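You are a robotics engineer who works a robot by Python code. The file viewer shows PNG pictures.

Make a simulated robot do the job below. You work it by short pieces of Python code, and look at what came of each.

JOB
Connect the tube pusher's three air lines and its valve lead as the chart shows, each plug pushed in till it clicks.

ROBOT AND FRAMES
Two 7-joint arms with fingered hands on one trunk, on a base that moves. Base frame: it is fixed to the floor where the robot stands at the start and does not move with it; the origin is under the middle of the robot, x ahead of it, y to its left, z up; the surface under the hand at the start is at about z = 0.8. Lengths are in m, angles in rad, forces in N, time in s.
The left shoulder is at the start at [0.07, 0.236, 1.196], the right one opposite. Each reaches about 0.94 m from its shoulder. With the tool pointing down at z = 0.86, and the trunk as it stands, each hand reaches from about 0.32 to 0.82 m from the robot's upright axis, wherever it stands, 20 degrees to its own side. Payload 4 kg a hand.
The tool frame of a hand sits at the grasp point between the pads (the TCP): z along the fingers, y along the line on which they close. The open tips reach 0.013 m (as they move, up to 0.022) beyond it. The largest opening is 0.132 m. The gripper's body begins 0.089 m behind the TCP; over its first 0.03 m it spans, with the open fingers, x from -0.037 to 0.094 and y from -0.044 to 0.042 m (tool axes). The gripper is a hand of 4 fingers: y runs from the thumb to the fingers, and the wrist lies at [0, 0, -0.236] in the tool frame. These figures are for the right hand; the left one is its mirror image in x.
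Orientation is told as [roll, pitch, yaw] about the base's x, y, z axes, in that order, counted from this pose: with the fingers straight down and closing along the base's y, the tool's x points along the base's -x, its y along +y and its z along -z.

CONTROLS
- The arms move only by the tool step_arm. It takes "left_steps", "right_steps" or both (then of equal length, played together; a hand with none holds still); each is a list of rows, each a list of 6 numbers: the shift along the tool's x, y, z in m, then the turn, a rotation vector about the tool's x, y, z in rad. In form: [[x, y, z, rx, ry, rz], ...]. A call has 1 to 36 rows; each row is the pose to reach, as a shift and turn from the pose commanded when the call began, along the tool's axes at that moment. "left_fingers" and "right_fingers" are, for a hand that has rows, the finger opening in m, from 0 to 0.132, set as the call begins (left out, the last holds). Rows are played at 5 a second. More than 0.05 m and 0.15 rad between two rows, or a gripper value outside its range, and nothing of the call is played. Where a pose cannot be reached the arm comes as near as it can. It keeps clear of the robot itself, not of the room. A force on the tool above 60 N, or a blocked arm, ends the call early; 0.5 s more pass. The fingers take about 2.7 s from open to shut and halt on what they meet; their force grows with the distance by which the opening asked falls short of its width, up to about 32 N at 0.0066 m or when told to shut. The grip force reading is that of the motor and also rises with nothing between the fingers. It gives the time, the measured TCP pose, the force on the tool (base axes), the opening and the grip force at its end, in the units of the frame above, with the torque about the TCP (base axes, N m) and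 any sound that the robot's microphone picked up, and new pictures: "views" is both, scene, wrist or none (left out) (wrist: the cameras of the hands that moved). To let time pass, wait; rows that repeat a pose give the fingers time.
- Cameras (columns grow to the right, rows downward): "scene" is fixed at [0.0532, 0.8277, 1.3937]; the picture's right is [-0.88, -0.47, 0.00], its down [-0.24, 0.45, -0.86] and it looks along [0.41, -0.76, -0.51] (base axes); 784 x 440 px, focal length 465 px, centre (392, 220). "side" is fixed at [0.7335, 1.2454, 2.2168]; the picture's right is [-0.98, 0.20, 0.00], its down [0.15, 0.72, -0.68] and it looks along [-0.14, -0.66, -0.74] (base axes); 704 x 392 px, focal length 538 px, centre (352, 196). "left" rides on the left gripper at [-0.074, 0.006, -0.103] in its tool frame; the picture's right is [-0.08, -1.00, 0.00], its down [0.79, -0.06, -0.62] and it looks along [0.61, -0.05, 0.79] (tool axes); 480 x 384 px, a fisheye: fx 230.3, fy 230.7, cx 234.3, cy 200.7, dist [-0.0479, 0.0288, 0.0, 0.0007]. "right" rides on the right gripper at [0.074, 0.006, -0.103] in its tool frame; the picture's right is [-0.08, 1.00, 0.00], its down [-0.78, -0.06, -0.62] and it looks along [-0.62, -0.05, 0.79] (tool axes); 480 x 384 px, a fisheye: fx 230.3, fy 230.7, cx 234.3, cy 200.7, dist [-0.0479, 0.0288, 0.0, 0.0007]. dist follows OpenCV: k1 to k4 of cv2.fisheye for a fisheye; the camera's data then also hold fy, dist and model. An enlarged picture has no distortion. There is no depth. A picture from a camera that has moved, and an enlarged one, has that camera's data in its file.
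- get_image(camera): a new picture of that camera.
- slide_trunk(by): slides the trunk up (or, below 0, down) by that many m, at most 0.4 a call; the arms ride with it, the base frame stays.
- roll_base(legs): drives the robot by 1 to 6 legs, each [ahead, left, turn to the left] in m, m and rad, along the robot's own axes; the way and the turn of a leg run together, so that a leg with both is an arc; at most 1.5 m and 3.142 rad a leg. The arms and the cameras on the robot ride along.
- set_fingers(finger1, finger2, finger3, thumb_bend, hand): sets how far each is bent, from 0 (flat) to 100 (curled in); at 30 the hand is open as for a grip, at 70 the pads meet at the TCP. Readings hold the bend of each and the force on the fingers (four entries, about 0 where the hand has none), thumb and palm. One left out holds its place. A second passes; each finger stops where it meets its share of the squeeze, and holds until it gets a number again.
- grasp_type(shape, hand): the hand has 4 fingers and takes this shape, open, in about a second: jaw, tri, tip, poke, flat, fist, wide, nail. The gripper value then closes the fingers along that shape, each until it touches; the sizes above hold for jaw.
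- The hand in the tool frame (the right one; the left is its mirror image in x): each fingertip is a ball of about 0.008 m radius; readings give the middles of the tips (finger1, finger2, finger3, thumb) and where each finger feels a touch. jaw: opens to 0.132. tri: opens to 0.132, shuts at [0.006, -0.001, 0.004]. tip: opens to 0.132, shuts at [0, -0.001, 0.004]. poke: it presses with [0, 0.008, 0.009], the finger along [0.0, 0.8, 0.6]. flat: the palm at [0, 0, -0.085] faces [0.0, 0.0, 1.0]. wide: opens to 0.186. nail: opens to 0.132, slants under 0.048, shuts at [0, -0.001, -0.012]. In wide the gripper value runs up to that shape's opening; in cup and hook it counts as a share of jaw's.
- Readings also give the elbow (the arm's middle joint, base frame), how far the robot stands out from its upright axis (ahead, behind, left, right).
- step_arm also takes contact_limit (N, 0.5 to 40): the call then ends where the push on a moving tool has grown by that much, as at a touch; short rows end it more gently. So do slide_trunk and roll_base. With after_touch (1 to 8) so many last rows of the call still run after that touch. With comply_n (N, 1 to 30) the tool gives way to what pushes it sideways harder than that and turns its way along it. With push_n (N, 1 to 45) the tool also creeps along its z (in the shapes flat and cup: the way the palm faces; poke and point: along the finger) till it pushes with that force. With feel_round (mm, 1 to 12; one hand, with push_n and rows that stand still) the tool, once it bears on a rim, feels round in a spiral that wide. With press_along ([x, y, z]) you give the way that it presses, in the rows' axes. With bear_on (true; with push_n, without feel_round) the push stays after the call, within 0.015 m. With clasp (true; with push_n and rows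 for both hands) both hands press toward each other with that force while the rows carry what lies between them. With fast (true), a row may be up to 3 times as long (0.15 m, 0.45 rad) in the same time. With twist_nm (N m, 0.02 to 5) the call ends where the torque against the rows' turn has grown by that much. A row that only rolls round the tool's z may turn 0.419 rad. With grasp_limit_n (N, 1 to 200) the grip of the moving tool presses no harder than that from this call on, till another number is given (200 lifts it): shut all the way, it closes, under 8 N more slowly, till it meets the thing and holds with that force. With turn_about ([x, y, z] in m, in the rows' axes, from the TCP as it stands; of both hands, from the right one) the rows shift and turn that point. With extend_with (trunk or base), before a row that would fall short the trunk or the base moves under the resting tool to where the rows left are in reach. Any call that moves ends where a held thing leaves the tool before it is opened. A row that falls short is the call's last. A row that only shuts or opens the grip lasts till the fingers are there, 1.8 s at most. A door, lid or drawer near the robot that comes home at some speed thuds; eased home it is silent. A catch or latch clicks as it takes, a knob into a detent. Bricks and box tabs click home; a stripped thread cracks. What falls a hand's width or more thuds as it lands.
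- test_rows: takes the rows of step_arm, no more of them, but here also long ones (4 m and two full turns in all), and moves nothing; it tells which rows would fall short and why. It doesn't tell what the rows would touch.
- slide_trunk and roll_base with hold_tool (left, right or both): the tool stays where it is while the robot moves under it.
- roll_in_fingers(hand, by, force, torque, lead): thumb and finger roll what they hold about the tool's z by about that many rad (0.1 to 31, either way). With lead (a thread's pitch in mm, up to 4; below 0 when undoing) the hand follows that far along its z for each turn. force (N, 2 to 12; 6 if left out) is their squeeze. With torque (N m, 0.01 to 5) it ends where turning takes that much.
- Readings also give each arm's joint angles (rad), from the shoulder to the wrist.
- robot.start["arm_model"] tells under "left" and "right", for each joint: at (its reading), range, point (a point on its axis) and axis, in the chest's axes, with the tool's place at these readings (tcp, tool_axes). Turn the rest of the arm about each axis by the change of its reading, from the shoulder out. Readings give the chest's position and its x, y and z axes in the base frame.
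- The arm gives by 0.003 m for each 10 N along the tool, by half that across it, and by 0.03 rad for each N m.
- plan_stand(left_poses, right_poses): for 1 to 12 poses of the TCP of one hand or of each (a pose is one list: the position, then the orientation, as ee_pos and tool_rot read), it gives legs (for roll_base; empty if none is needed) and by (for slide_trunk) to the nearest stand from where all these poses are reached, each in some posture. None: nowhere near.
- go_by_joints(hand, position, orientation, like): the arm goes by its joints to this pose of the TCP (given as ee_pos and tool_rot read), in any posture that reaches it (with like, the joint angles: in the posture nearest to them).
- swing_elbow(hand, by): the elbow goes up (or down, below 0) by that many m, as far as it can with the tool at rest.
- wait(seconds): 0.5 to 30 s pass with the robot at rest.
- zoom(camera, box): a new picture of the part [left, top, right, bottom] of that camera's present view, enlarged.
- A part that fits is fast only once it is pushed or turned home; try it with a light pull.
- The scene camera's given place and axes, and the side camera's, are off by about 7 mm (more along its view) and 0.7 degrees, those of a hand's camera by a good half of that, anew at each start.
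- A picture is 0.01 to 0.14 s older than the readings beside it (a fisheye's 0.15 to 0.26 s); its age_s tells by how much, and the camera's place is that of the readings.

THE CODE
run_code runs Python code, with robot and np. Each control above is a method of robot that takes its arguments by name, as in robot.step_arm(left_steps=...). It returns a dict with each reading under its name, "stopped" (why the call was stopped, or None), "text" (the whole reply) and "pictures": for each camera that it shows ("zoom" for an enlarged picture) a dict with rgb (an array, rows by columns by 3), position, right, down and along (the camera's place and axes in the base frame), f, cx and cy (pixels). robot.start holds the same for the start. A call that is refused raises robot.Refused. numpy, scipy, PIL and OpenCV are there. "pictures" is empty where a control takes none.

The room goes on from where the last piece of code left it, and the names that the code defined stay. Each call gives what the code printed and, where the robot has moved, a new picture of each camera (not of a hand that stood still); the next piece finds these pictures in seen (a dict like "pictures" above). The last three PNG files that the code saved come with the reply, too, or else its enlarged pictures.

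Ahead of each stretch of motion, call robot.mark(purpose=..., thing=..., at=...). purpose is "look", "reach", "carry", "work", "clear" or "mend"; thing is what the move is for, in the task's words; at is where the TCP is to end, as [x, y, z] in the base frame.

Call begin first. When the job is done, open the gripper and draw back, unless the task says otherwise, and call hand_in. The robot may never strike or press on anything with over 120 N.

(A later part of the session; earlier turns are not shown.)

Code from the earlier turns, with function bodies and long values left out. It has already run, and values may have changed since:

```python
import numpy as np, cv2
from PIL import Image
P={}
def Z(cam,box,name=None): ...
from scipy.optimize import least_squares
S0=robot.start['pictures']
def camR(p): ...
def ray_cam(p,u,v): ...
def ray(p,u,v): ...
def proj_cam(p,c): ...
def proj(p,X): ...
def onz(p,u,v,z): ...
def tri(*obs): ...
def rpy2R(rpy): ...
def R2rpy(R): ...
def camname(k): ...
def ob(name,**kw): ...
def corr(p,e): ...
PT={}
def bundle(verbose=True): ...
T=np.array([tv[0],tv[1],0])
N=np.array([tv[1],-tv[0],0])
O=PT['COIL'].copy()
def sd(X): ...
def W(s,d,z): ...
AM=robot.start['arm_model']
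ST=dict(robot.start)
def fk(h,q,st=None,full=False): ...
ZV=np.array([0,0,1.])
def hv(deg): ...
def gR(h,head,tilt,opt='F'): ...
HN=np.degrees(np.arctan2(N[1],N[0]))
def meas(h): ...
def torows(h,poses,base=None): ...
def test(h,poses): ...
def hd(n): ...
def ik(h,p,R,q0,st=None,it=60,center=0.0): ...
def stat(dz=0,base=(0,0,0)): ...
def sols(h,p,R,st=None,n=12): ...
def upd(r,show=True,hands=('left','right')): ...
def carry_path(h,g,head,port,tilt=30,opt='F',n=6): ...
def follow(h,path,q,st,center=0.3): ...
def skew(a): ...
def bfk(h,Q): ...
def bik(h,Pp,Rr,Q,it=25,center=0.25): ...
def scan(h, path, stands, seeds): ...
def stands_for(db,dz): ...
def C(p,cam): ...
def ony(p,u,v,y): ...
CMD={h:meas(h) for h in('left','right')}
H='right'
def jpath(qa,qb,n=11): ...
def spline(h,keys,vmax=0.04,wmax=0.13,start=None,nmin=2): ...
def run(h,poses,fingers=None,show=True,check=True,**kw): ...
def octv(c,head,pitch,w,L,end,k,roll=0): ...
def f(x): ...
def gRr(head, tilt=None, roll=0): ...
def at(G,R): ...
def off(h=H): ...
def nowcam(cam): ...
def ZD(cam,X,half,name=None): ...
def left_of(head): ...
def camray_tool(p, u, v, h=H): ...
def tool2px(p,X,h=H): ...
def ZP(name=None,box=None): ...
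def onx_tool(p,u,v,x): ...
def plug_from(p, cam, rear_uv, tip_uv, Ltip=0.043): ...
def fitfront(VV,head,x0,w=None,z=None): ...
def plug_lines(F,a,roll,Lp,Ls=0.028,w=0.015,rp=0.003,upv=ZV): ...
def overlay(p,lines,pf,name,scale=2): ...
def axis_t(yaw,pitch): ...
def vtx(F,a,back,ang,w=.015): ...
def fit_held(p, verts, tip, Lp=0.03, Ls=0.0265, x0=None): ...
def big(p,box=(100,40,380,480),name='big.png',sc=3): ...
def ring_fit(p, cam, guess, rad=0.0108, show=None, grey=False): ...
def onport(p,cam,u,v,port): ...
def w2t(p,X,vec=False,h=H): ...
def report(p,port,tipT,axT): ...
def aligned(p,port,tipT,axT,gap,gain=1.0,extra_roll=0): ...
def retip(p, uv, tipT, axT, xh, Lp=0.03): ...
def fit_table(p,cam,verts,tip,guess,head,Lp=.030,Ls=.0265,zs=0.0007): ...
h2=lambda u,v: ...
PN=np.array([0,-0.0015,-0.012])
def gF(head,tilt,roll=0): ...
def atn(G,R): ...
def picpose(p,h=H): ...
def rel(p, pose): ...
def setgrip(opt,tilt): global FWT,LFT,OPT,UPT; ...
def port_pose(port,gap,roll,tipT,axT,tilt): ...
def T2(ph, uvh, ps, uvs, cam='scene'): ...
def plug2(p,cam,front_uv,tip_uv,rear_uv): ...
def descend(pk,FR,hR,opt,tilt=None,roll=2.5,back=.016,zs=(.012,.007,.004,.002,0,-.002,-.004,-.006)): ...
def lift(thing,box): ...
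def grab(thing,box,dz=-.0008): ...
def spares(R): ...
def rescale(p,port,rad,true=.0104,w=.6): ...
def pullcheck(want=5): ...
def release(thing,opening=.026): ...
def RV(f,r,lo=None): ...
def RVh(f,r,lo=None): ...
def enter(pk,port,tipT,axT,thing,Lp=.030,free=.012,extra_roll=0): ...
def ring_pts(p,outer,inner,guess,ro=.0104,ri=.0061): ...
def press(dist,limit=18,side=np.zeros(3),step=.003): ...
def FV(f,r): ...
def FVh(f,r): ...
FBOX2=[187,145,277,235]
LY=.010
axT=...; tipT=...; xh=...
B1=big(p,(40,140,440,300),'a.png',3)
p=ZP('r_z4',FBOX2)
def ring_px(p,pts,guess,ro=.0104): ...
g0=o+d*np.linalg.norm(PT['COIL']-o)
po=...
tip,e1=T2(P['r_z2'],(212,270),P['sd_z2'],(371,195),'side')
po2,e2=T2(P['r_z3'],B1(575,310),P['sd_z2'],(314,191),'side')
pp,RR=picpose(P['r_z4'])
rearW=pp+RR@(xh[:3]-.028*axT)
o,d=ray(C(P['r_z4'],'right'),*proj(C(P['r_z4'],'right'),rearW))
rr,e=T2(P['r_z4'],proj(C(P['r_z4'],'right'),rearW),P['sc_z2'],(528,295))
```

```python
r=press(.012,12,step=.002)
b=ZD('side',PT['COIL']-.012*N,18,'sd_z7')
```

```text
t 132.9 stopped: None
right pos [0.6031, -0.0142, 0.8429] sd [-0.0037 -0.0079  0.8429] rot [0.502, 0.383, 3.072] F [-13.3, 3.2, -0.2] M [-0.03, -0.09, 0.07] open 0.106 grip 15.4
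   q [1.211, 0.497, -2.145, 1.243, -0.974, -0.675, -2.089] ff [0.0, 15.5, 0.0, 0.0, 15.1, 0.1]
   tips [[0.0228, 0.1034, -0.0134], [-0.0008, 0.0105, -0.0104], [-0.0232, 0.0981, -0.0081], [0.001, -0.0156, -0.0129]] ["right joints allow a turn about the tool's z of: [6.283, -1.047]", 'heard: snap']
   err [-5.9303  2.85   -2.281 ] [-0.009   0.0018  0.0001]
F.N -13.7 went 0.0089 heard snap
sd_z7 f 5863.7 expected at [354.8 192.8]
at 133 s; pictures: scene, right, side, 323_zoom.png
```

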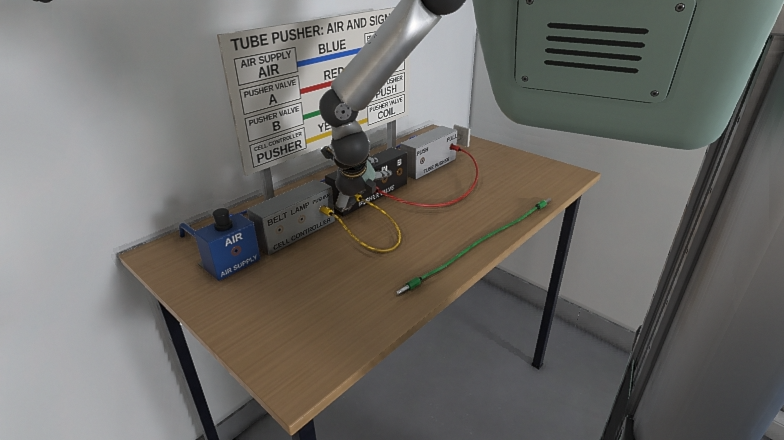

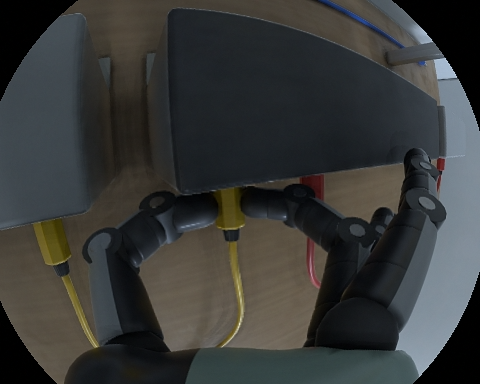

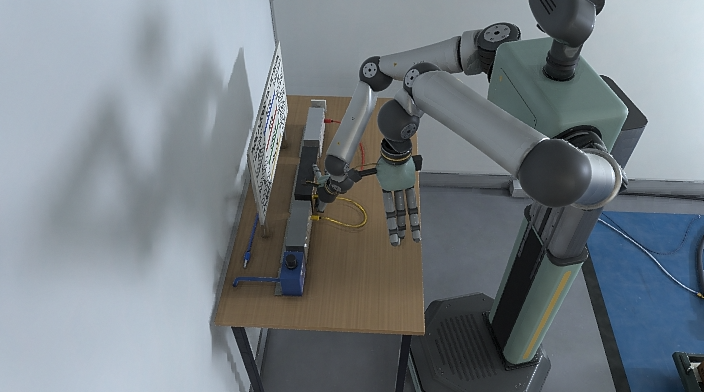

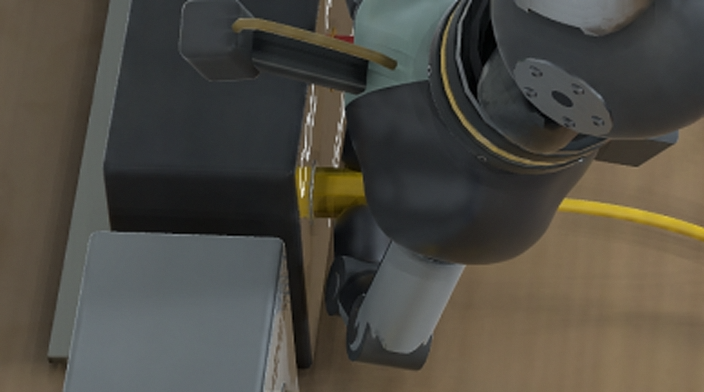

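```python
pullcheck(4); b=ZD('side',PT['COIL']-.012*N,18,'sd_z8')
release('yellow valve lead plug in PUSHER VALVE COIL',.023)
def vline(obs):
    A=np.zeros((2,2)); b=np.zeros(2)
    for p,cam,uv in obs:
        o,d=ray(C(p,cam),*uv); n=np.array([-d[1],d[0]]); n/=np.linalg.norm(n); A+=np.outer(n,n); b+=n*(n@o[:2])
    return sd(np.r_[np.linalg.solve(A,b),0])
print('corner',vline([(S0['scene'],'scene',(473,75)),(S0['scene'],'scene',(470,125)),(P['sd_wall'],'side',(312,2)),(P['sd_wall'],'side',(334,175))]))
print('post R',sd(onz(C(P['r_blue'],'right'),436,208,.8)),sd(onz(C(P['sd_far'],'side'),120,222,.8)),'post L',sd(onz(C(P['sd_blue'],'side'),355,36,.8)),sd(onz(C(P['r_top2'],'right'),146,310,.8)))
for n in['bluR','bluRt','bluL','bluLt','chBL','chBR']: print(n,sd(PT[n]))
print('chart top',sd(tri((C(P['sc_chart'],'scene'),612,16),(C(P['sd_wall'],'side'),347,160))[0]))
a=Z('side',[205,215,285,335],'sd_w1'); b=Z('scene',[100,215,220,285],'sc_w1')
Image.fromarray(a['rgb']).save('a.png'); Image.fromarray(b['rgb']).save('b.png'); Image.fromarray(P['sd_z8']['rgb']).save('c.png')
```

```text
pull: F.N 6.8 tool moved -0.0028 None None
sd_z8 f 5863.7 expected at [354.8 192.8]
released 0.0233 [0.0, 0.1, 0.0, 0.1, 0.1, 0.0] [0.6, -0.1, 0.4] None
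corner [-0.9     0.2688  0.    ]
post R [-0.3038  0.1421  0.8   ] [-0.2935  0.1507  0.8   ] post L [0.1474 0.1502 0.8   ] [0.1387 0.1421 0.8   ]
bluR [-0.4604  0.1963  0.8086]
bluRt [-0.5032  0.1972  0.8086]
bluL [0.2349 0.1951 0.8086]
bluLt [0.2773 0.1944 0.8086]
chBL [0.1963 0.1368 0.9286]
chBR [-0.3609  0.1332  0.9308]
chart top [-0.364   0.1372  1.2272]
sd_w1 3.27 times; it has an f, cx and cy of its own {'position': array([0.7335, 1.2454, 2.2168]), 'right': array([-0.9792,  0.2028,  0.    ]), 'down': array([ 0.1492,  0.7201, -0.6776]), 'along': array([-0.1374, -0.6636, -0.7354]), 'f': 1759.1, 'cx': 701.5, 'cy': -62.1, 'age_s': 0.069}
sc_w1 6.29 times; it has an f, cx and cy of its own {'position': array([0.0532, 0.8277, 1.3937]), 'right': array([-0.8805, -0.4741,  0.    ]), 'down': array([-0.2432,  0.4517, -0.8584]), 'along': array([ 0.407 , -0.7558, -0.513 ]), 'f': 2921.1, 'cx': 1850.3, 'cy': 31.4, 'age_s': 0.071}
at 135 s; pictures: scene, right, side, a.png, b.png, c.png
```

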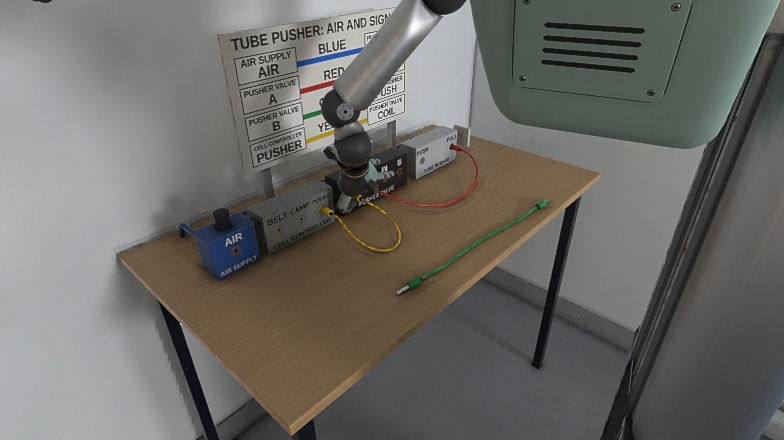

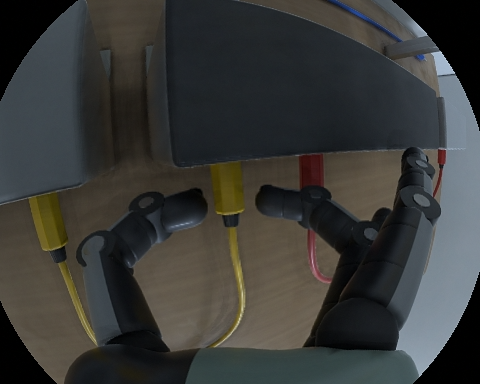

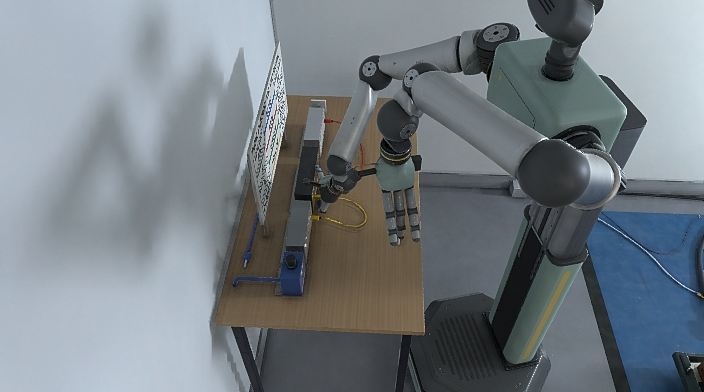

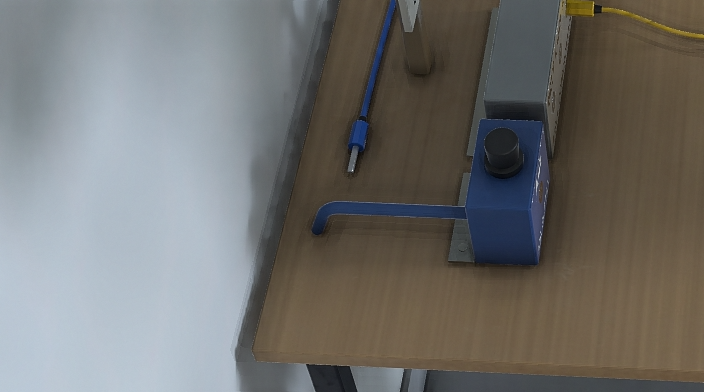

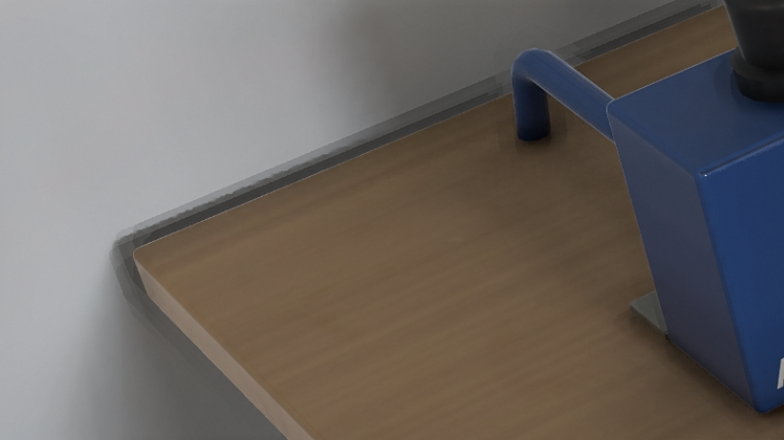

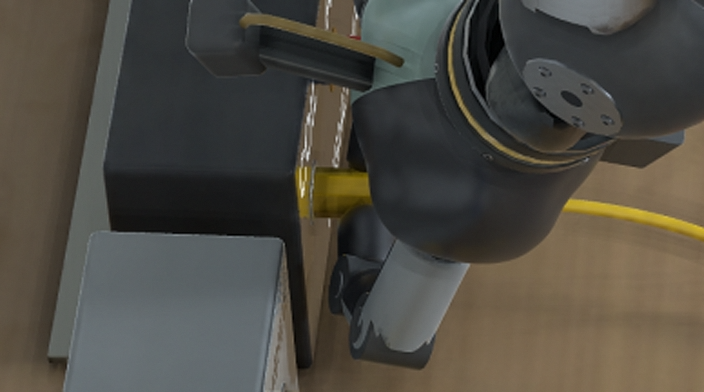

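```python
RS=(0.12,-0.10); LS=(0.043,0.36)
def chain(poses,q,st,label='',every=1,center=.1):
    for i,(p_,R_) in enumerate(poses):
        q,e,m=ik(H,p_,R_,q,st,it=25,center=center); pts=fk(H,q,st,True)[2]
        if i%every==0 or i==len(poses)-1 or e>1e-3: print(label,sd(p_).round(2),q.round(2),'e%.3f m%.2f'%(e,m),'elbow',sd(pts[3]).round(2),'wrist',sd(pts[5]).round(2))
    return q
sR=stat(.25,(*RS,0)); sL=stat(.25,(*LS,0)); dB=np.array([RS[0]-LS[0],RS[1]-LS[1],0]); print(dB@T,dB@N)
HB=HN-90
park=atn(W(-.06,-.2,1.0),gF(HB,0,0))
q=np.array(ST['right_joint angles']); p,R=CMD[H]
upL=np.array([0,0,1.])*np.cos(np.radians(20))+T*np.sin(np.radians(20))
pth=spline(H,[(p+.028*upL-.008*N,R),atn(W(-.01,-.12,.94),gF(-45,14,14)),park]); q=chain(pth,q,sL,'L',5)
s0=(park[0]+dB,park[1])
k1=[atn(W(-.475,.14,.96),gF(HB,-6,1)),atn(W(-.46,.186,.90),gF(HB,-6,1)),atn(W(-.46,.186,.81),gF(HB,-6,1))]
q=chain(spline(H,k1,start=s0),q,sR,'R',3); qg=q.copy()
k2=[atn(W(-.49,.17,.98),gF(HB,-6,-10)),atn(W(-.55,.15,1.3),gF(HB-8,0,-38)),atn(W(-.58,.13,1.64),gF(HB-20,5,-68)),atn(W(-.62,-.05,1.64),gF(HB-40,5,-68))]
q=chain(spline(H,k2,start=k1[-1]),q,sR,'up',3)
s1=(k2[-1][0]-dB,k2[-1][1])
k3=[atn(W(-.12,-.25,1.42),gF(HB-55,5,-45)),atn(W(.12,-.25,1.15),gF(HB-100,0,-15)),atn(W(.30,-.24,.92),gF(HB-150,0,0)),atn(W(.36,-.22,.815),gF(HB-170,0,0))]
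q=chain(spline(H,k3,start=s1),q,sL,'lay',3)
```

```text
-0.4249070323503253 0.19230968217757421
L [ 0.   -0.02  0.86] [ 1.17  0.58 -1.98  1.34 -1.07 -0.79 -2.11] e0.000 m0.39 elbow [-0.08 -0.21  1.31] wrist [ 0.1  -0.12  1.06]
L [-0.01 -0.12  0.93] [ 1.33  0.78 -1.95  1.7  -1.33 -0.45 -1.4 ] e0.000 m0.13 elbow [-0.15 -0.21  1.37] wrist [ 0.06 -0.14  1.15]
L [-0.04 -0.18  0.97] [ 1.37  1.1  -1.89  1.99 -1.28 -0.33 -0.85] e0.000 m0.18 elbow [-0.23 -0.27  1.4 ] wrist [-0.01 -0.18  1.2 ]
L [-0.06 -0.2   0.99] [ 1.23  1.34 -1.69  2.1  -1.21 -0.29 -0.6 ] e0.000 m0.26 elbow [-0.29 -0.33  1.4 ] wrist [-0.06 -0.2   1.22]
R [-0.48  0.01  0.99] [ 1.22  1.31 -1.66  2.02 -1.21 -0.25 -0.65] e0.000 m0.26 elbow [-0.71 -0.13  1.4 ] wrist [-0.49  0.01  1.22]
R [-0.48  0.13  0.95] [ 1.22  1.09 -1.64  1.51 -1.13 -0.06 -0.91] e0.000 m0.33 elbow [-0.66 -0.08  1.38] wrist [-0.5   0.13  1.19]
R [-0.46  0.18  0.85] [ 1.07  0.77 -1.63  0.95 -1.    0.04 -1.13] e0.000 m0.46 elbow [-0.57 -0.04  1.31] wrist [-0.48  0.19  1.09]
R [-0.46  0.18  0.8 ] [ 0.97  0.62 -1.6   0.66 -0.94  0.1  -1.26] e0.000 m0.53 elbow [-0.53 -0.04  1.27] wrist [-0.48  0.19  1.03]
up [-0.46  0.18  0.81] [ 0.97  0.7  -1.54  0.8  -0.95  0.02 -1.23] e0.000 m0.51 elbow [-0.55 -0.05  1.28] wrist [-0.49  0.18  1.05]
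up [-0.48  0.17  0.91] [ 1.    1.01 -1.43  1.34 -1.01 -0.16 -1.08] e0.000 m0.45 elbow [-0.64 -0.08  1.34] wrist [-0.5   0.15  1.14]
up [-0.5   0.17  1.01] [ 1.1   1.25 -1.38  1.7  -1.08 -0.26 -0.93] e0.000 m0.38 elbow [-0.7  -0.12  1.39] wrist [-0.52  0.11  1.24]
up [-0.52  0.16  1.12] [ 1.26  1.41 -1.34  1.96 -1.21 -0.34 -0.78] e0.000 m0.26 elbow [-0.73 -0.16  1.43] wrist [-0.52  0.07  1.33]
up [-0.54  0.16  1.22] [ 1.45  1.51 -1.27  2.13 -1.39 -0.36 -0.64] e0.000 m0.07 elbow [-0.74 -0.19  1.45] wrist [-0.53  0.03  1.42]
up [-0.56  0.15  1.33] [ 2.97  1.44 -2.57  2.19 -1.47 -0.29 -0.52] e0.014 m0.00 elbow [-0.74 -0.2   1.5 ] wrist [-0.53  0.01  1.51]
up [-0.56  0.15  1.37] [ 2.97  1.3  -2.56  2.19 -1.47 -0.27 -0.41] e0.020 m0.00 elbow [-0.73 -0.2   1.55] wrist [-0.51  0.01  1.54]
up [-0.56  0.15  1.41] [ 2.97  1.2  -2.52  2.15 -1.47 -0.23 -0.37] e0.034 m0.00 elbow [-0.71 -0.19  1.58] wrist [-0.5   0.02  1.57]
up [-0.57  0.15  1.46] [ 2.97  1.12 -2.49  2.08 -1.47 -0.21 -0.36] e0.048 m0.00 elbow [-0.7  -0.19  1.61] wrist [-0.49  0.02  1.6 ]
up [-0.57  0.15  1.51] [ 2.97  1.06 -2.45  2.   -1.47 -0.2  -0.38] e0.062 m0.00 elbow [-0.69 -0.19  1.63] wrist [-0.49  0.03  1.64]
up [-0.58  0.15  1.55] [ 2.97  1.01 -2.41  1.92 -1.47 -0.21 -0.42] e0.073 m0.00 elbow [-0.68 -0.2   1.64] wrist [-0.49  0.03  1.67]
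up [-0.58  0.15  1.58] [ 2.97  0.99 -2.38  1.85 -1.47 -0.24 -0.46] e0.083 m0.00 elbow [-0.67 -0.2   1.65] wrist [-0.49  0.04  1.69]
up [-0.58  0.15  1.61] [ 2.97  0.99 -2.34  1.81 -1.47 -0.29 -0.49] e0.089 m0.00 elbow [-0.67 -0.2   1.65] wrist [-0.49  0.03  1.71]
up [-0.58  0.14  1.63] [ 2.97  1.02 -2.3   1.82 -1.47 -0.36 -0.51] e0.095 m0.00 elbow [-0.68 -0.2   1.64] wrist [-0.5   0.03  1.71]
up [-0.58  0.14  1.63] [ 2.97  1.07 -2.28  1.86 -1.47 -0.44 -0.5 ] e0.100 m0.00 elbow [-0.69 -0.2   1.63] wrist [-0.5   0.02  1.7 ]
up [-0.59  0.12  1.63] [ 2.97  0.7  -2.53  1.76 -1.47 -0.26 -0.21] e0.116 m0.00 elbow [-0.6  -0.2   1.71] wrist [-0.44  0.05  1.71]
up [-0.6   0.1   1.63] [ 2.97  0.65 -2.57  1.74 -1.47 -0.22 -0.17] e0.142 m0.00 elbow [-0.59 -0.2   1.72] wrist [-0.44  0.06  1.71]
up [-0.6   0.06  1.63] [ 2.97  0.65 -2.57  1.73 -1.47 -0.21 -0.16] e0.180 m0.00 elbow [-0.59 -0.2   1.72] wrist [-0.44  0.06  1.72]
up [-0.61  0.01  1.63] [ 2.97  0.66 -2.57  1.72 -1.47 -0.19 -0.14] e0.226 m0.00 elbow [-0.59 -0.2   1.72] wrist [-0.44  0.06  1.72]
up [-0.62 -0.02  1.63] [ 2.97  0.66 -2.57  1.71 -1.47 -0.18 -0.13] e0.265 m0.00 elbow [-0.59 -0.2   1.72] wrist [-0.44  0.06  1.72]
up [-0.63 -0.04  1.63] [ 2.97  0.65 -2.57  1.71 -1.47 -0.17 -0.11] e0.287 m0.00 elbow [-0.59 -0.2   1.72] wrist [-0.44  0.06  1.72]
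lay [-0.2  -0.24  1.62] [ 2.97 -0.08 -2.57  2.51 -1.47  0.37  1.09] e0.225 m0.00 elbow [ 0.07 -0.44  1.78] wrist [ 0.14 -0.29  1.53]
lay [-0.19 -0.24  1.58] [ 2.97 -0.02 -2.57  2.51 -1.47  0.39  1.07] e0.199 m0.00 elbow [ 0.05 -0.44  1.78] wrist [ 0.13 -0.29  1.53]
lay [-0.18 -0.24  1.54] [ 2.97  0.06 -2.57  2.51 -1.47  0.42  1.05] e0.167 m0.00 elbow [ 0.02 -0.43  1.78] wrist [ 0.12 -0.29  1.54]
lay [-0.17 -0.24  1.5 ] [ 2.97  0.15 -2.57  2.51 -1.47  0.45  1.03] e0.136 m0.00 elbow [-0.01 -0.42  1.78] wrist [ 0.11 -0.28  1.54]
lay [-0.15 -0.24  1.46] [ 2.97  0.23 -2.57  2.51 -1.47  0.47  1.01] e0.106 m0.00 elbow [-0.03 -0.42  1.78] wrist [ 0.1  -0.28  1.54]
lay [-0.13 -0.25  1.43] [ 2.97  0.32 -2.57  2.51 -1.47  0.5   1.  ] e0.078 m0.00 elbow [-0.06 -0.41  1.77] wrist [ 0.08 -0.27  1.55]
lay [-0.12 -0.25  1.39] [ 2.97  0.4  -2.57  2.51 -1.47  0.53  1.03] e0.052 m0.00 elbow [-0.09 -0.41  1.76] wrist [ 0.07 -0.27  1.55]
lay [-0.09 -0.25  1.36] [ 2.97  0.49 -2.57  2.51 -1.47  0.54  1.08] e0.034 m0.00 elbow [-0.12 -0.4   1.75] wrist [ 0.06 -0.27  1.55]
lay [-0.07 -0.25  1.33] [ 2.84  0.52 -2.48  2.51 -1.47  0.55  1.26] e0.028 m0.00 elbow [-0.12 -0.36  1.73] wrist [ 0.07 -0.26  1.52]
lay [-0.04 -0.25  1.3 ] [ 2.68  0.54 -2.37  2.51 -1.47  0.53  1.46] e0.020 m0.00 elbow [-0.11 -0.32  1.71] wrist [ 0.09 -0.26  1.5 ]
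lay [-0.01 -0.25  1.27] [ 2.52  0.56 -2.25  2.51 -1.47  0.49  1.65] e0.009 m0.00 elbow [-0.1  -0.29  1.68] wrist [ 0.11 -0.27  1.47]
lay [ 0.05 -0.25  1.21] [ 2.33  0.49 -2.23  2.44 -1.31  0.4   1.93] e0.000 m0.07 elbow [-0.07 -0.25  1.65] wrist [ 0.14 -0.26  1.42]
lay [ 0.14 -0.25  1.11] [ 1.98  0.43 -2.14  2.24 -1.24  0.2   2.22] e0.000 m0.23 elbow [-0.03 -0.19  1.56] wrist [ 0.19 -0.24  1.34]
lay [ 0.22 -0.25  1.02] [ 1.64  0.32 -2.04  1.99 -1.22 -0.04  2.53] e0.000 m0.24 elbow [ 0.01 -0.17  1.45] wrist [ 0.25 -0.24  1.25]
lay [ 0.29 -0.24  0.92] [ 1.25  0.24 -1.85  1.65 -1.24 -0.33  2.66] e0.000 m0.22 elbow [ 0.04 -0.19  1.33] wrist [ 0.3  -0.24  1.15]
lay [ 0.35 -0.22  0.82] [ 0.86  0.07 -1.49  1.09 -1.21 -0.63  2.47] e0.000 m0.26 elbow [ 0.08 -0.26  1.22] wrist [ 0.35 -0.22  1.06]
lay [ 0.36 -0.22  0.8 ] [ 0.77  0.02 -1.35  0.97 -1.17 -0.73  2.35] e0.000 m0.30 elbow [ 0.09 -0.28  1.2 ] wrist [ 0.36 -0.22  1.04]
at 135 s; pictures: none, as the robot has not moved
```

```python
import inspect
from PIL import Image
a=robot.get_image(camera='side'); b=robot.get_image(camera='scene')
Image.fromarray(a['pictures']['side']['rgb']).resize((1408,784),Image.LANCZOS).save('side.png')
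Image.fromarray(b['pictures']['scene']['rgb']).resize((1568,880),Image.LANCZOS).save('scene.png')
print(a['text'][:1500])
```

```text
taken
at 135 s; pictures: side.png, scene.png
```

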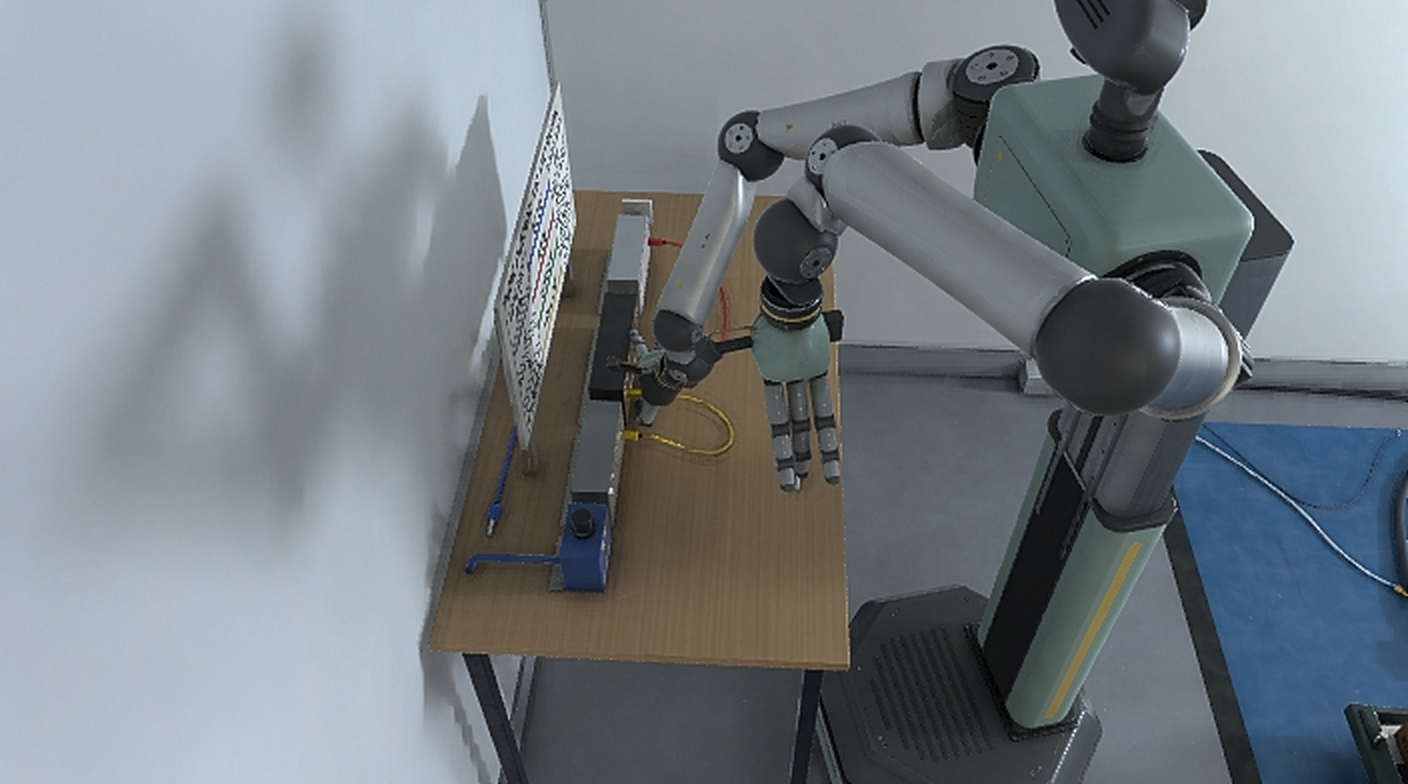

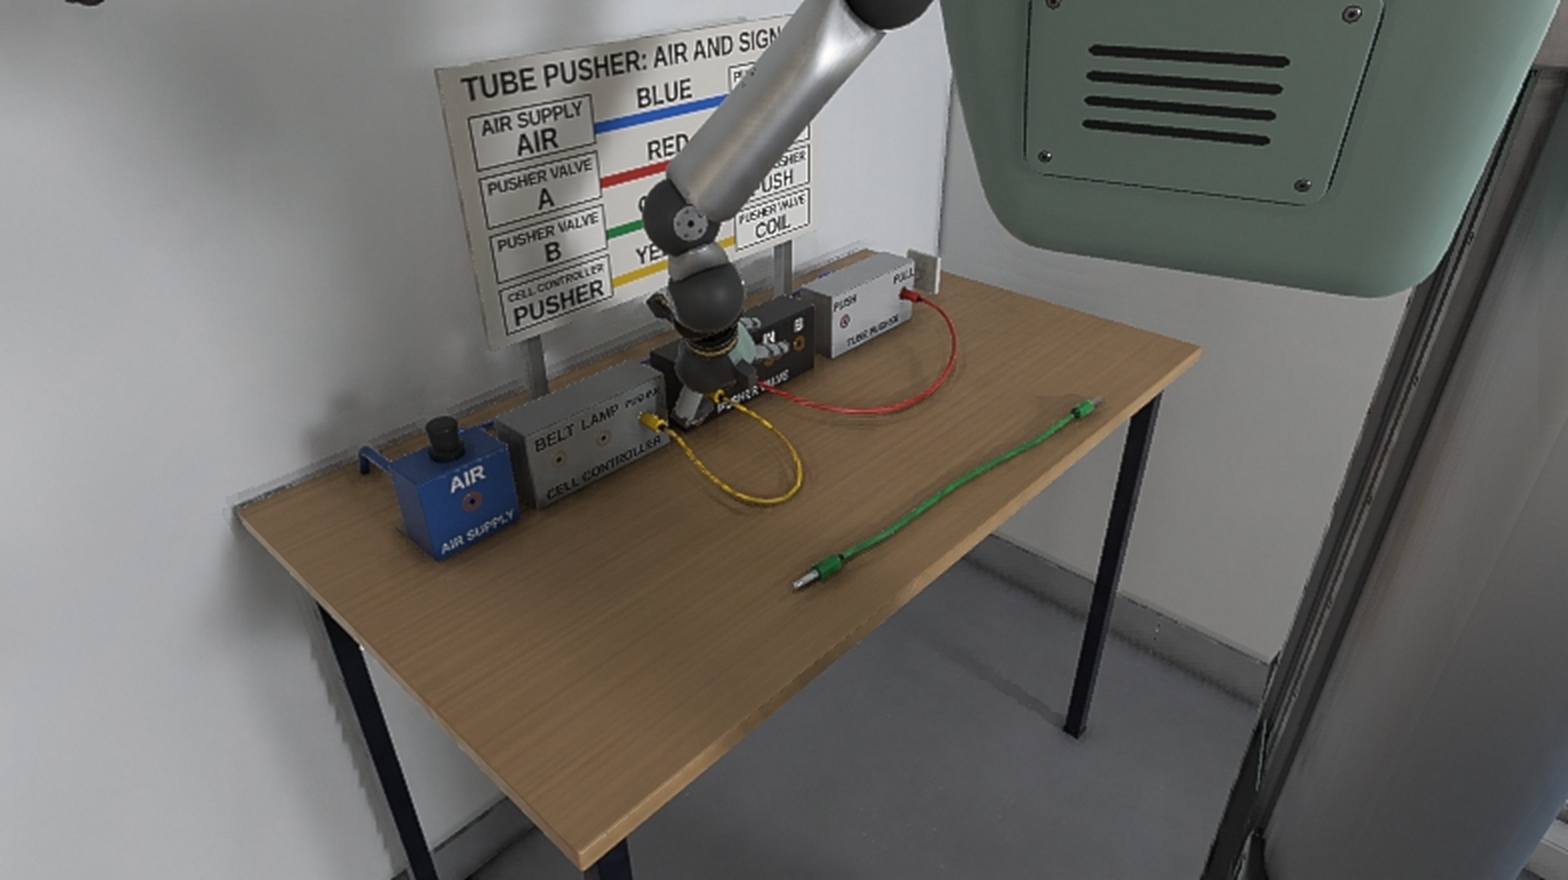

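```python
np.set_printoptions(precision=3,suppress=True,linewidth=200)
for k in ['at','range','point','axis','tcp','tool_axes']: print(k,np.array(AM['right'][k]).round(3).tolist())
print(ST['right_joint angles'],ST['chest position'],ST['chest axes'])
print('qg',qg); print('O',O,'T',T,'N',N)
print(sR,sL,PN)
```

```text
at [-0.595, 2.554, 0.734, 1.688, -1.312, 0.735, 0.858]
range [[-1.152, 2.967], [-0.401, 2.566], [-2.566, 2.566], [0.035, 2.513], [-1.466, 1.466], [-2.007, 2.007], [-3.002, 3.002]]
point [[0.066, -0.162, 0.0], [0.066, -0.235, 0.001], [0.114, -0.293, 0.073], [0.253, -0.41, 0.237], [0.484, -0.252, 0.206], [0.524, -0.286, 0.148], [0.525, -0.286, 0.094]]
axis [[0.0, -1.0, 0.0], [-0.83, 0.0, 0.558], [0.464, -0.554, 0.691], [-0.327, 0.618, 0.715], [0.557, -0.485, 0.674], [0.654, 0.756, 0.004], [0.006, -0.0, -1.0]]
tcp [0.526, -0.286, -0.088]
tool_axes [[-1.0, 0.0, -0.006], [0.0, 1.0, -0.0], [0.006, -0.0, -1.0]]
[1.211, 0.511, -2.142, 1.285, -0.991, -0.702, -2.056] [0.0446, 0.3596, 1.4453] [[1.0, -0.0012, -0.0036], [0.0012, 1.0, 0.0002], [0.0036, -0.0002, 1.0]]
qg [ 0.972  0.616 -1.604  0.663 -0.937  0.1   -1.256]
O [ 0.612 -0.013  0.   ] T [0.256 0.967 0.   ] N [ 0.967 -0.256  0.   ]
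{'chest position': array([ 0.125, -0.1  ,  1.445]), 'chest axes': array([[ 1.   ,  0.   , -0.003],
       [ 0.   ,  1.   ,  0.   ],
       [ 0.003, -0.   ,  1.   ]])} {'chest position': array([0.048, 0.36 , 1.445]), 'chest axes': array([[ 1.   ,  0.   , -0.003],
       [ 0.   ,  1.   ,  0.   ],
       [ 0.003, -0.   ,  1.   ]])} [ 0.    -0.002 -0.012]
at 135 s; pictures: none, as the robot has not moved
```

```python
rgR=np.array(AM['right']['range']); midR=rgR.mean(1); hwR=(rgR[:,1]-rgR[:,0])/2
def posik(Pw,Q,st,it=40):
    Cc=np.array(st['chest axes']).T; Pp=Cc.T@(Pw-st['chest position']); Q=Q.copy()
    for i in range(it):
        X,Rt,pts,axs=bfk('right',Q); e=Pp-X
        J=np.cross(axs,X[:,None]-pts).transpose(0,2,1)
        dq=(J.transpose(0,2,1)@np.linalg.solve(J@J.transpose(0,2,1)+1e-4*np.eye(3),e[:,:,None]))[:,:,0]
        dq*=np.minimum(1,0.3/np.maximum(1e-9,np.abs(dq).max(1)))[:,None]; Q=np.clip(Q+dq,rgR[:,0],rgR[:,1])
    X,Rt,pts,axs=bfk('right',Q)
    return Q,np.linalg.norm(Pp-X,axis=1),Cc@Rt,pts@Cc.T+st['chest position']
SDZ=np.array([T,N,ZV])
rng=np.random.default_rng(0)
for tgt in [W(-.58,.12,1.6),W(-.58,-.1,1.6)]:
    Q0=np.clip(qg+rng.normal(size=(4000,7))*.6,rgR[:,0],rgR[:,1])
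    Q,e,Rt,pts=posik(tgt,Q0,sR)
    mg=np.minimum(Q-rgR[:,0],rgR[:,1]-Q).min(1); ok=(e<1e-3)&(mg>.25)
    dist=np.linalg.norm(Q-qg,axis=1); idx=[i for i in np.argsort(dist) if ok[i]][:14]
    print(sd(tgt))
    for i in idx: print(Q[i].round(2),'dist%.2f'%dist[i],'z',(SDZ@Rt[i][:,2]).round(2),'pin',(SDZ@Rt[i][:,0]).round(2),'elb',sd(pts[i,3]).round(2),'wr',sd(pts[i,5]).round(2))
X,Rt,pts,axs=fk('right',qg,sR,True); print([sd(p).round(3) for p in pts],sd(X))
```

```text
[-0.58  0.12  1.6 ]
[ 1.62  1.69 -0.8   1.47 -1.21  0.97 -1.16] dist1.93 z [ 0.88  0.46 -0.15] pin [-0.43  0.58 -0.7 ] elb [-0.76 -0.26  1.47] wr [-0.79  0.01  1.64]
[ 1.74  1.65 -0.99  1.38 -1.19  1.13 -1.44] dist1.93 z [ 0.94  0.35 -0.05] pin [-0.31  0.77 -0.56] elb [-0.76 -0.24  1.46] wr [-0.8   0.04  1.61]
[ 1.78  1.7  -1.02  1.45 -1.12  1.07 -1.06] dist1.95 z [ 0.91  0.4  -0.08] pin [-0.31  0.56 -0.76] elb [-0.76 -0.25  1.46] wr [-0.8   0.02  1.62]
[ 1.66  1.66 -0.96  1.36 -1.12  1.21 -1.58] dist1.96 z [ 0.95  0.31 -0.01] pin [-0.28  0.86 -0.43] elb [-0.76 -0.24  1.46] wr [-0.8   0.05  1.6 ]
[ 1.62  1.61 -0.93  1.28 -1.2   1.29 -1.59] dist1.96 z [0.97 0.24 0.04] pin [-0.19  0.84 -0.51] elb [-0.75 -0.22  1.46] wr [-0.81  0.06  1.59]
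[ 1.93  1.67 -1.17  1.4  -1.15  1.13 -1.16] dist1.97 z [ 0.93  0.35 -0.03] pin [-0.26  0.62 -0.74] elb [-0.76 -0.24  1.45] wr [-0.8   0.04  1.61]
[ 1.82  1.74 -1.07  1.52 -1.03  1.03 -1.36] dist1.97 z [ 0.89  0.44 -0.08] pin [-0.43  0.78 -0.47] elb [-0.76 -0.27  1.45] wr [-0.79  0.02  1.62]
[ 1.82  1.59 -1.16  1.25 -1.16  1.37 -1.41] dist1.97 z [0.98 0.19 0.09] pin [-0.08  0.75 -0.66] elb [-0.75 -0.22  1.46] wr [-0.81  0.08  1.58]
[ 1.75  1.67 -1.08  1.38 -1.    1.25 -0.9 ] dist1.99 z [0.96 0.29 0.02] pin [-0.13  0.48 -0.87] elb [-0.76 -0.24  1.46] wr [-0.81  0.05  1.6 ]
[ 1.53  1.66 -0.94  1.35 -0.9   1.35 -1.54] dist1.99 z [0.97 0.23 0.05] pin [-0.19  0.91 -0.36] elb [-0.76 -0.24  1.46] wr [-0.81  0.07  1.59]
[ 1.79  1.72 -1.07  1.48 -1.01  1.09 -0.89] dist2.00 z [ 0.91  0.4  -0.05] pin [-0.26  0.49 -0.83] elb [-0.76 -0.26  1.45] wr [-0.8   0.02  1.61]
[ 1.82  1.64 -1.07  1.35 -1.22  1.16 -0.75] dist2.00 z [ 0.95  0.32 -0.03] pin [-0.11  0.23 -0.97] elb [-0.76 -0.23  1.46] wr [-0.8   0.04  1.61]
[ 1.66  1.8  -0.84  1.68 -1.06  0.78 -1.19] dist2.00 z [ 0.76  0.61 -0.21] pin [-0.63  0.62 -0.47] elb [-0.77 -0.29  1.46] wr [-0.76 -0.03  1.65]
[ 1.3   1.65 -0.61  1.33 -1.17  1.23 -1.5 ] dist2.00 z [ 0.95  0.3  -0.03] pin [-0.27  0.8  -0.54] elb [-0.76 -0.24  1.47] wr [-0.81  0.05  1.61]
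[-0.58 -0.1   1.6 ]
[ 1.77  2.12 -0.93  1.8  -1.08  1.53 -1.25] dist2.59 z [ 0.98  0.16 -0.07] pin [-0.17  0.82 -0.55] elb [-0.76 -0.4   1.43] wr [-0.81 -0.14  1.62]
[ 1.68  2.19 -0.76  1.85 -1.15  1.4  -1.38] dist2.62 z [ 0.92  0.33 -0.2 ] pin [-0.39  0.83 -0.4 ] elb [-0.75 -0.43  1.45] wr [-0.8  -0.18  1.65]
[ 1.78  2.11 -1.01  1.79 -0.89  1.61 -1.04] dist2.62 z [ 1.    0.07 -0.04] pin [-0.08  0.77 -0.63] elb [-0.76 -0.4   1.43] wr [-0.82 -0.12  1.61]
[ 1.78  2.16 -0.92  1.84 -1.    1.49 -1.03] dist2.62 z [ 0.97  0.22 -0.1 ] pin [-0.23  0.73 -0.64] elb [-0.76 -0.41  1.43] wr [-0.81 -0.15  1.62]
[ 1.84  2.07 -1.04  1.76 -1.05  1.63 -1.68] dist2.63 z [1.   0.03 0.01] pin [-0.03  0.99 -0.16] elb [-0.76 -0.38  1.42] wr [-0.82 -0.11  1.6 ]
[ 1.41  2.14 -0.81  1.73 -0.96  1.73 -1.12] dist2.64 z [ 0.99  0.02 -0.13] pin [-0.11  0.67 -0.73] elb [-0.76 -0.4   1.49] wr [-0.81 -0.11  1.63]
[ 2.06  2.13 -1.09  1.85 -1.04  1.45 -1.46] dist2.65 z [0.98 0.19 0.01] pin [-0.18  0.96 -0.22] elb [-0.76 -0.39  1.38] wr [-0.81 -0.15  1.6 ]
[ 1.36  2.2  -0.7   1.76 -1.13  1.61 -1.23] dist2.65 z [ 0.96  0.17 -0.22] pin [-0.28  0.66 -0.7 ] elb [-0.75 -0.42  1.51] wr [-0.81 -0.14  1.65]
[ 1.5   2.11 -0.8   1.73 -1.19  1.66 -1.79] dist2.66 z [ 0.99  0.08 -0.1 ] pin [-0.1   0.96 -0.28] elb [-0.76 -0.4   1.48] wr [-0.81 -0.12  1.62]
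[ 1.67  2.24 -0.71  1.91 -1.12  1.32 -0.92] dist2.66 z [ 0.87  0.43 -0.25] pin [-0.47  0.55 -0.69] elb [-0.75 -0.44  1.45] wr [-0.79 -0.2   1.66]
[ 1.8   2.06 -1.1   1.76 -0.73  1.72 -0.76] dist2.67 z [ 1.   -0.07 -0.  ] pin [ 0.05  0.65 -0.76] elb [-0.76 -0.38  1.43] wr [-0.82 -0.08  1.6 ]
[ 1.64  2.25 -0.93  1.87 -0.64  1.52 -1.21] dist2.67 z [ 0.96  0.23 -0.14] pin [-0.26  0.92 -0.29] elb [-0.75 -0.44  1.45] wr [-0.81 -0.15  1.63]
[ 1.9   2.18 -1.01  1.87 -0.91  1.45 -1.76] dist2.68 z [ 0.97  0.24 -0.05] pin [-0.23  0.96  0.14] elb [-0.75 -0.41  1.4 ] wr [-0.81 -0.16  1.61]
[ 2.01  2.17 -1.13  1.87 -0.79  1.48 -0.94] dist2.68 z [0.98 0.17 0.02] pin [-0.13  0.82 -0.55] elb [-0.75 -0.4   1.38] wr [-0.81 -0.14  1.59]
[array([-0.349, -0.343,  1.445]), array([-0.42 , -0.324,  1.445]), array([-0.46 , -0.241,  1.397]), array([-0.525, -0.039,  1.274]), array([-0.484,  0.187,  1.112]), array([-0.483,  0.188,  1.033]), array([-0.478,  0.187,  0.978])] [-0.459  0.184  0.798]
at 135 s; pictures: none, as the robot has not moved
```

```python
for st_,nm in [(sR,'RS .25'),(stat(.1,(.12,-.10,0)),'RS .10')]:
  for tgt in [W(-.58,.15,1.55),W(-.58,-.1,1.58)]:
    Q0=rng.uniform(rgR[:,0],rgR[:,1],size=(20000,7))
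    Q,e,Rt,pts=posik(tgt,Q0,st_)
    mg=np.minimum(Q-rgR[:,0],rgR[:,1]-Q).min(1); pin=Rt[:,:,0]@SDZ.T; zz=Rt[:,:,2]@SDZ.T
    ok=(e<1e-3)&(mg>.2)&(pin[:,2]>-.15)&(zz[:,1]>0.2)&(zz[:,0]<0.6)
    dist=np.linalg.norm((Q-qg)*np.array([1,1,1,1,1,1,.5]),axis=1); idx=[i for i in np.argsort(dist) if ok[i]][:8]
    print(nm,sd(tgt),ok.sum())
    for i in idx: print(Q[i].round(2),'dist%.2f'%dist[i],'z',(SDZ@Rt[i][:,2]).round(2),'pin',(SDZ@Rt[i][:,0]).round(2),'elb',sd(pts[i,3]).round(2),'wr',sd(pts[i,5]).round(2))
```

```text
RS .25 [-0.58  0.15  1.55] 615
[ 1.28  1.94 -0.68  1.86 -0.85  0.56 -1.35] dist2.09 z [ 0.57  0.74 -0.36] pin [-0.81  0.57 -0.12] elb [-0.76 -0.33  1.5 ] wr [-0.71 -0.03  1.63]
[ 1.45  1.92 -0.81  1.89 -0.86  0.5  -2.06] dist2.10 z [ 0.56  0.77 -0.32] pin [-0.57  0.63  0.52] elb [-0.77 -0.33  1.48] wr [-0.71 -0.03  1.62]
[ 1.22  1.76 -0.41  1.75 -1.25  0.49 -2.13] dist2.10 z [ 0.54  0.7  -0.47] pin [-0.54  0.71  0.44] elb [-0.76 -0.28  1.49] wr [-0.71 -0.02  1.66]
[ 2.02  1.77 -1.11  1.89 -1.23  0.31 -1.98] dist2.11 z [ 0.49  0.79 -0.36] pin [-0.68  0.61  0.42] elb [-0.77 -0.28  1.44] wr [-0.7  -0.04  1.64]
[ 1.58  1.94 -0.91  1.97 -0.84  0.39 -1.76] dist2.12 z [ 0.51  0.82 -0.28] pin [-0.75  0.57  0.32] elb [-0.77 -0.34  1.46] wr [-0.7  -0.04  1.62]
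[ 1.1   1.81 -0.32  1.79 -1.21  0.45 -1.35] dist2.14 z [ 0.48  0.73 -0.49] pin [-0.87  0.48 -0.15] elb [-0.76 -0.29  1.5 ] wr [-0.69 -0.02  1.67]
[ 1.25  1.79 -0.4   1.91 -1.26  0.27 -1.65] dist2.15 z [ 0.36  0.8  -0.48] pin [-0.81  0.52  0.27] elb [-0.76 -0.29  1.49] wr [-0.66 -0.04  1.66]
[ 1.75  1.76 -0.84  1.99 -1.26  0.17 -2.38] dist2.16 z [ 0.35  0.85 -0.4 ] pin [-0.33  0.51  0.8 ] elb [-0.77 -0.28  1.46] wr [-0.66 -0.05  1.65]
RS .25 [-0.58 -0.1   1.58] 2
[ 1.72  2.36 -0.41  2.25 -1.26  0.86 -1.95] dist2.89 z [ 0.41  0.81 -0.41] pin [-0.55  0.58  0.6 ] elb [-0.73 -0.49  1.44] wr [-0.68 -0.29  1.68]
[ 1.82  2.36 -0.54  2.22 -1.2   0.91  2.02] dist3.28 z [ 0.52  0.78 -0.34] pin [ 0.85 -0.49  0.18] elb [-0.73 -0.48  1.41] wr [-0.7  -0.29  1.66]
RS .10 [-0.58  0.15  1.55] 1243
[ 1.66  1.59 -0.49  1.69 -1.25  0.29 -1.39] dist1.96 z [ 0.53  0.84 -0.11] pin [-0.84  0.53 -0.1 ] elb [-0.75 -0.23  1.32] wr [-0.71 -0.05  1.58]
[ 1.97  1.67 -0.9   1.73 -1.06  0.37 -2.22] dist2.02 z [ 0.57  0.82 -0.03] pin [-0.59  0.44  0.68] elb [-0.76 -0.25  1.31] wr [-0.72 -0.04  1.56]
[ 2.09  1.62 -0.92  1.8  -1.22  0.17 -2.05] dist2.06 z [ 0.44  0.89 -0.08] pin [-0.69  0.4   0.6 ] elb [-0.76 -0.24  1.32] wr [-0.69 -0.06  1.57]
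[ 1.84  1.77 -0.84  1.94 -0.9   0.13 -1.22] dist2.08 z [0.4  0.91 0.04] pin [-0.91  0.41 -0.09] elb [-0.77 -0.29  1.3 ] wr [-0.68 -0.07  1.54]
[ 2.28  1.59 -1.1   1.7  -1.25  0.28 -2.26] dist2.09 z [ 0.53  0.84 -0.1 ] pin [-0.57  0.44  0.69] elb [-0.75 -0.23  1.32] wr [-0.71 -0.05  1.57]
[ 2.16  1.72 -1.1   1.85 -0.98  0.23 -1.65] dist2.09 z [0.49 0.87 0.03] pin [-0.85  0.47  0.25] elb [-0.76 -0.26  1.29] wr [-0.7  -0.06  1.54]
[ 2.25  1.68 -1.13  1.83 -1.1   0.2  -1.44] dist2.09 z [ 0.47  0.88 -0.02] pin [-0.88  0.47  0.04] elb [-0.76 -0.25  1.3 ] wr [-0.69 -0.06  1.55]
[ 2.24  1.75 -1.2   1.89 -0.92  0.21 -1.46] dist2.14 z [0.48 0.87 0.07] pin [-0.87  0.48  0.07] elb [-0.76 -0.27  1.28] wr [-0.69 -0.06  1.53]
RS .10 [-0.58 -0.1   1.58] 27
[ 2.14  2.11 -0.56  2.16 -1.04  0.62 -0.89] dist2.69 z [0.53 0.83 0.18] pin [-0.82  0.55 -0.14] elb [-0.76 -0.39  1.23] wr [-0.7  -0.3   1.54]
[ 1.59  2.29 -0.32  1.97 -0.9   0.93 -1.77] dist2.70 z [ 0.59  0.8  -0.1 ] pin [-0.59  0.51  0.62] elb [-0.74 -0.47  1.32] wr [-0.72 -0.29  1.6 ]
[ 1.87  2.18 -0.34  2.17 -1.06  0.6  -1.61] dist2.73 z [0.43 0.9  0.07] pin [-0.75  0.31  0.58] elb [-0.75 -0.43  1.27] wr [-0.68 -0.31  1.56]
[ 2.18  2.01 -0.43  2.24 -1.26  0.45 -1.19] dist2.74 z [0.39 0.91 0.18] pin [-0.92  0.35  0.2 ] elb [-0.76 -0.36  1.24] wr [-0.67 -0.31  1.54]
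[ 1.7   2.23 -0.35  2.01 -0.96  0.86 -2.68] dist2.75 z [ 0.58  0.81 -0.04] pin [0.04 0.01 1.  ] elb [-0.75 -0.45  1.3 ] wr [-0.72 -0.29  1.59]
[ 1.7   2.16 -0.13  2.15 -1.21  0.57 -1.37] dist2.76 z [ 0.34  0.94 -0.02] pin [-0.86  0.32  0.39] elb [-0.75 -0.44  1.3 ] wr [-0.66 -0.32  1.58]
[ 2.3   2.04 -0.63  2.16 -1.15  0.58 -2.48] dist2.76 z [0.54 0.82 0.2 ] pin [-0.24 -0.08  0.97] elb [-0.76 -0.36  1.22] wr [-0.71 -0.29  1.53]
[ 1.94  2.32 -0.58  2.19 -0.72  0.66 -1.88] dist2.77 z [0.51 0.84 0.18] pin [-0.59  0.2   0.78] elb [-0.73 -0.47  1.24] wr [-0.7  -0.3   1.54]
at 135 s; pictures: none, as the robot has not moved
```

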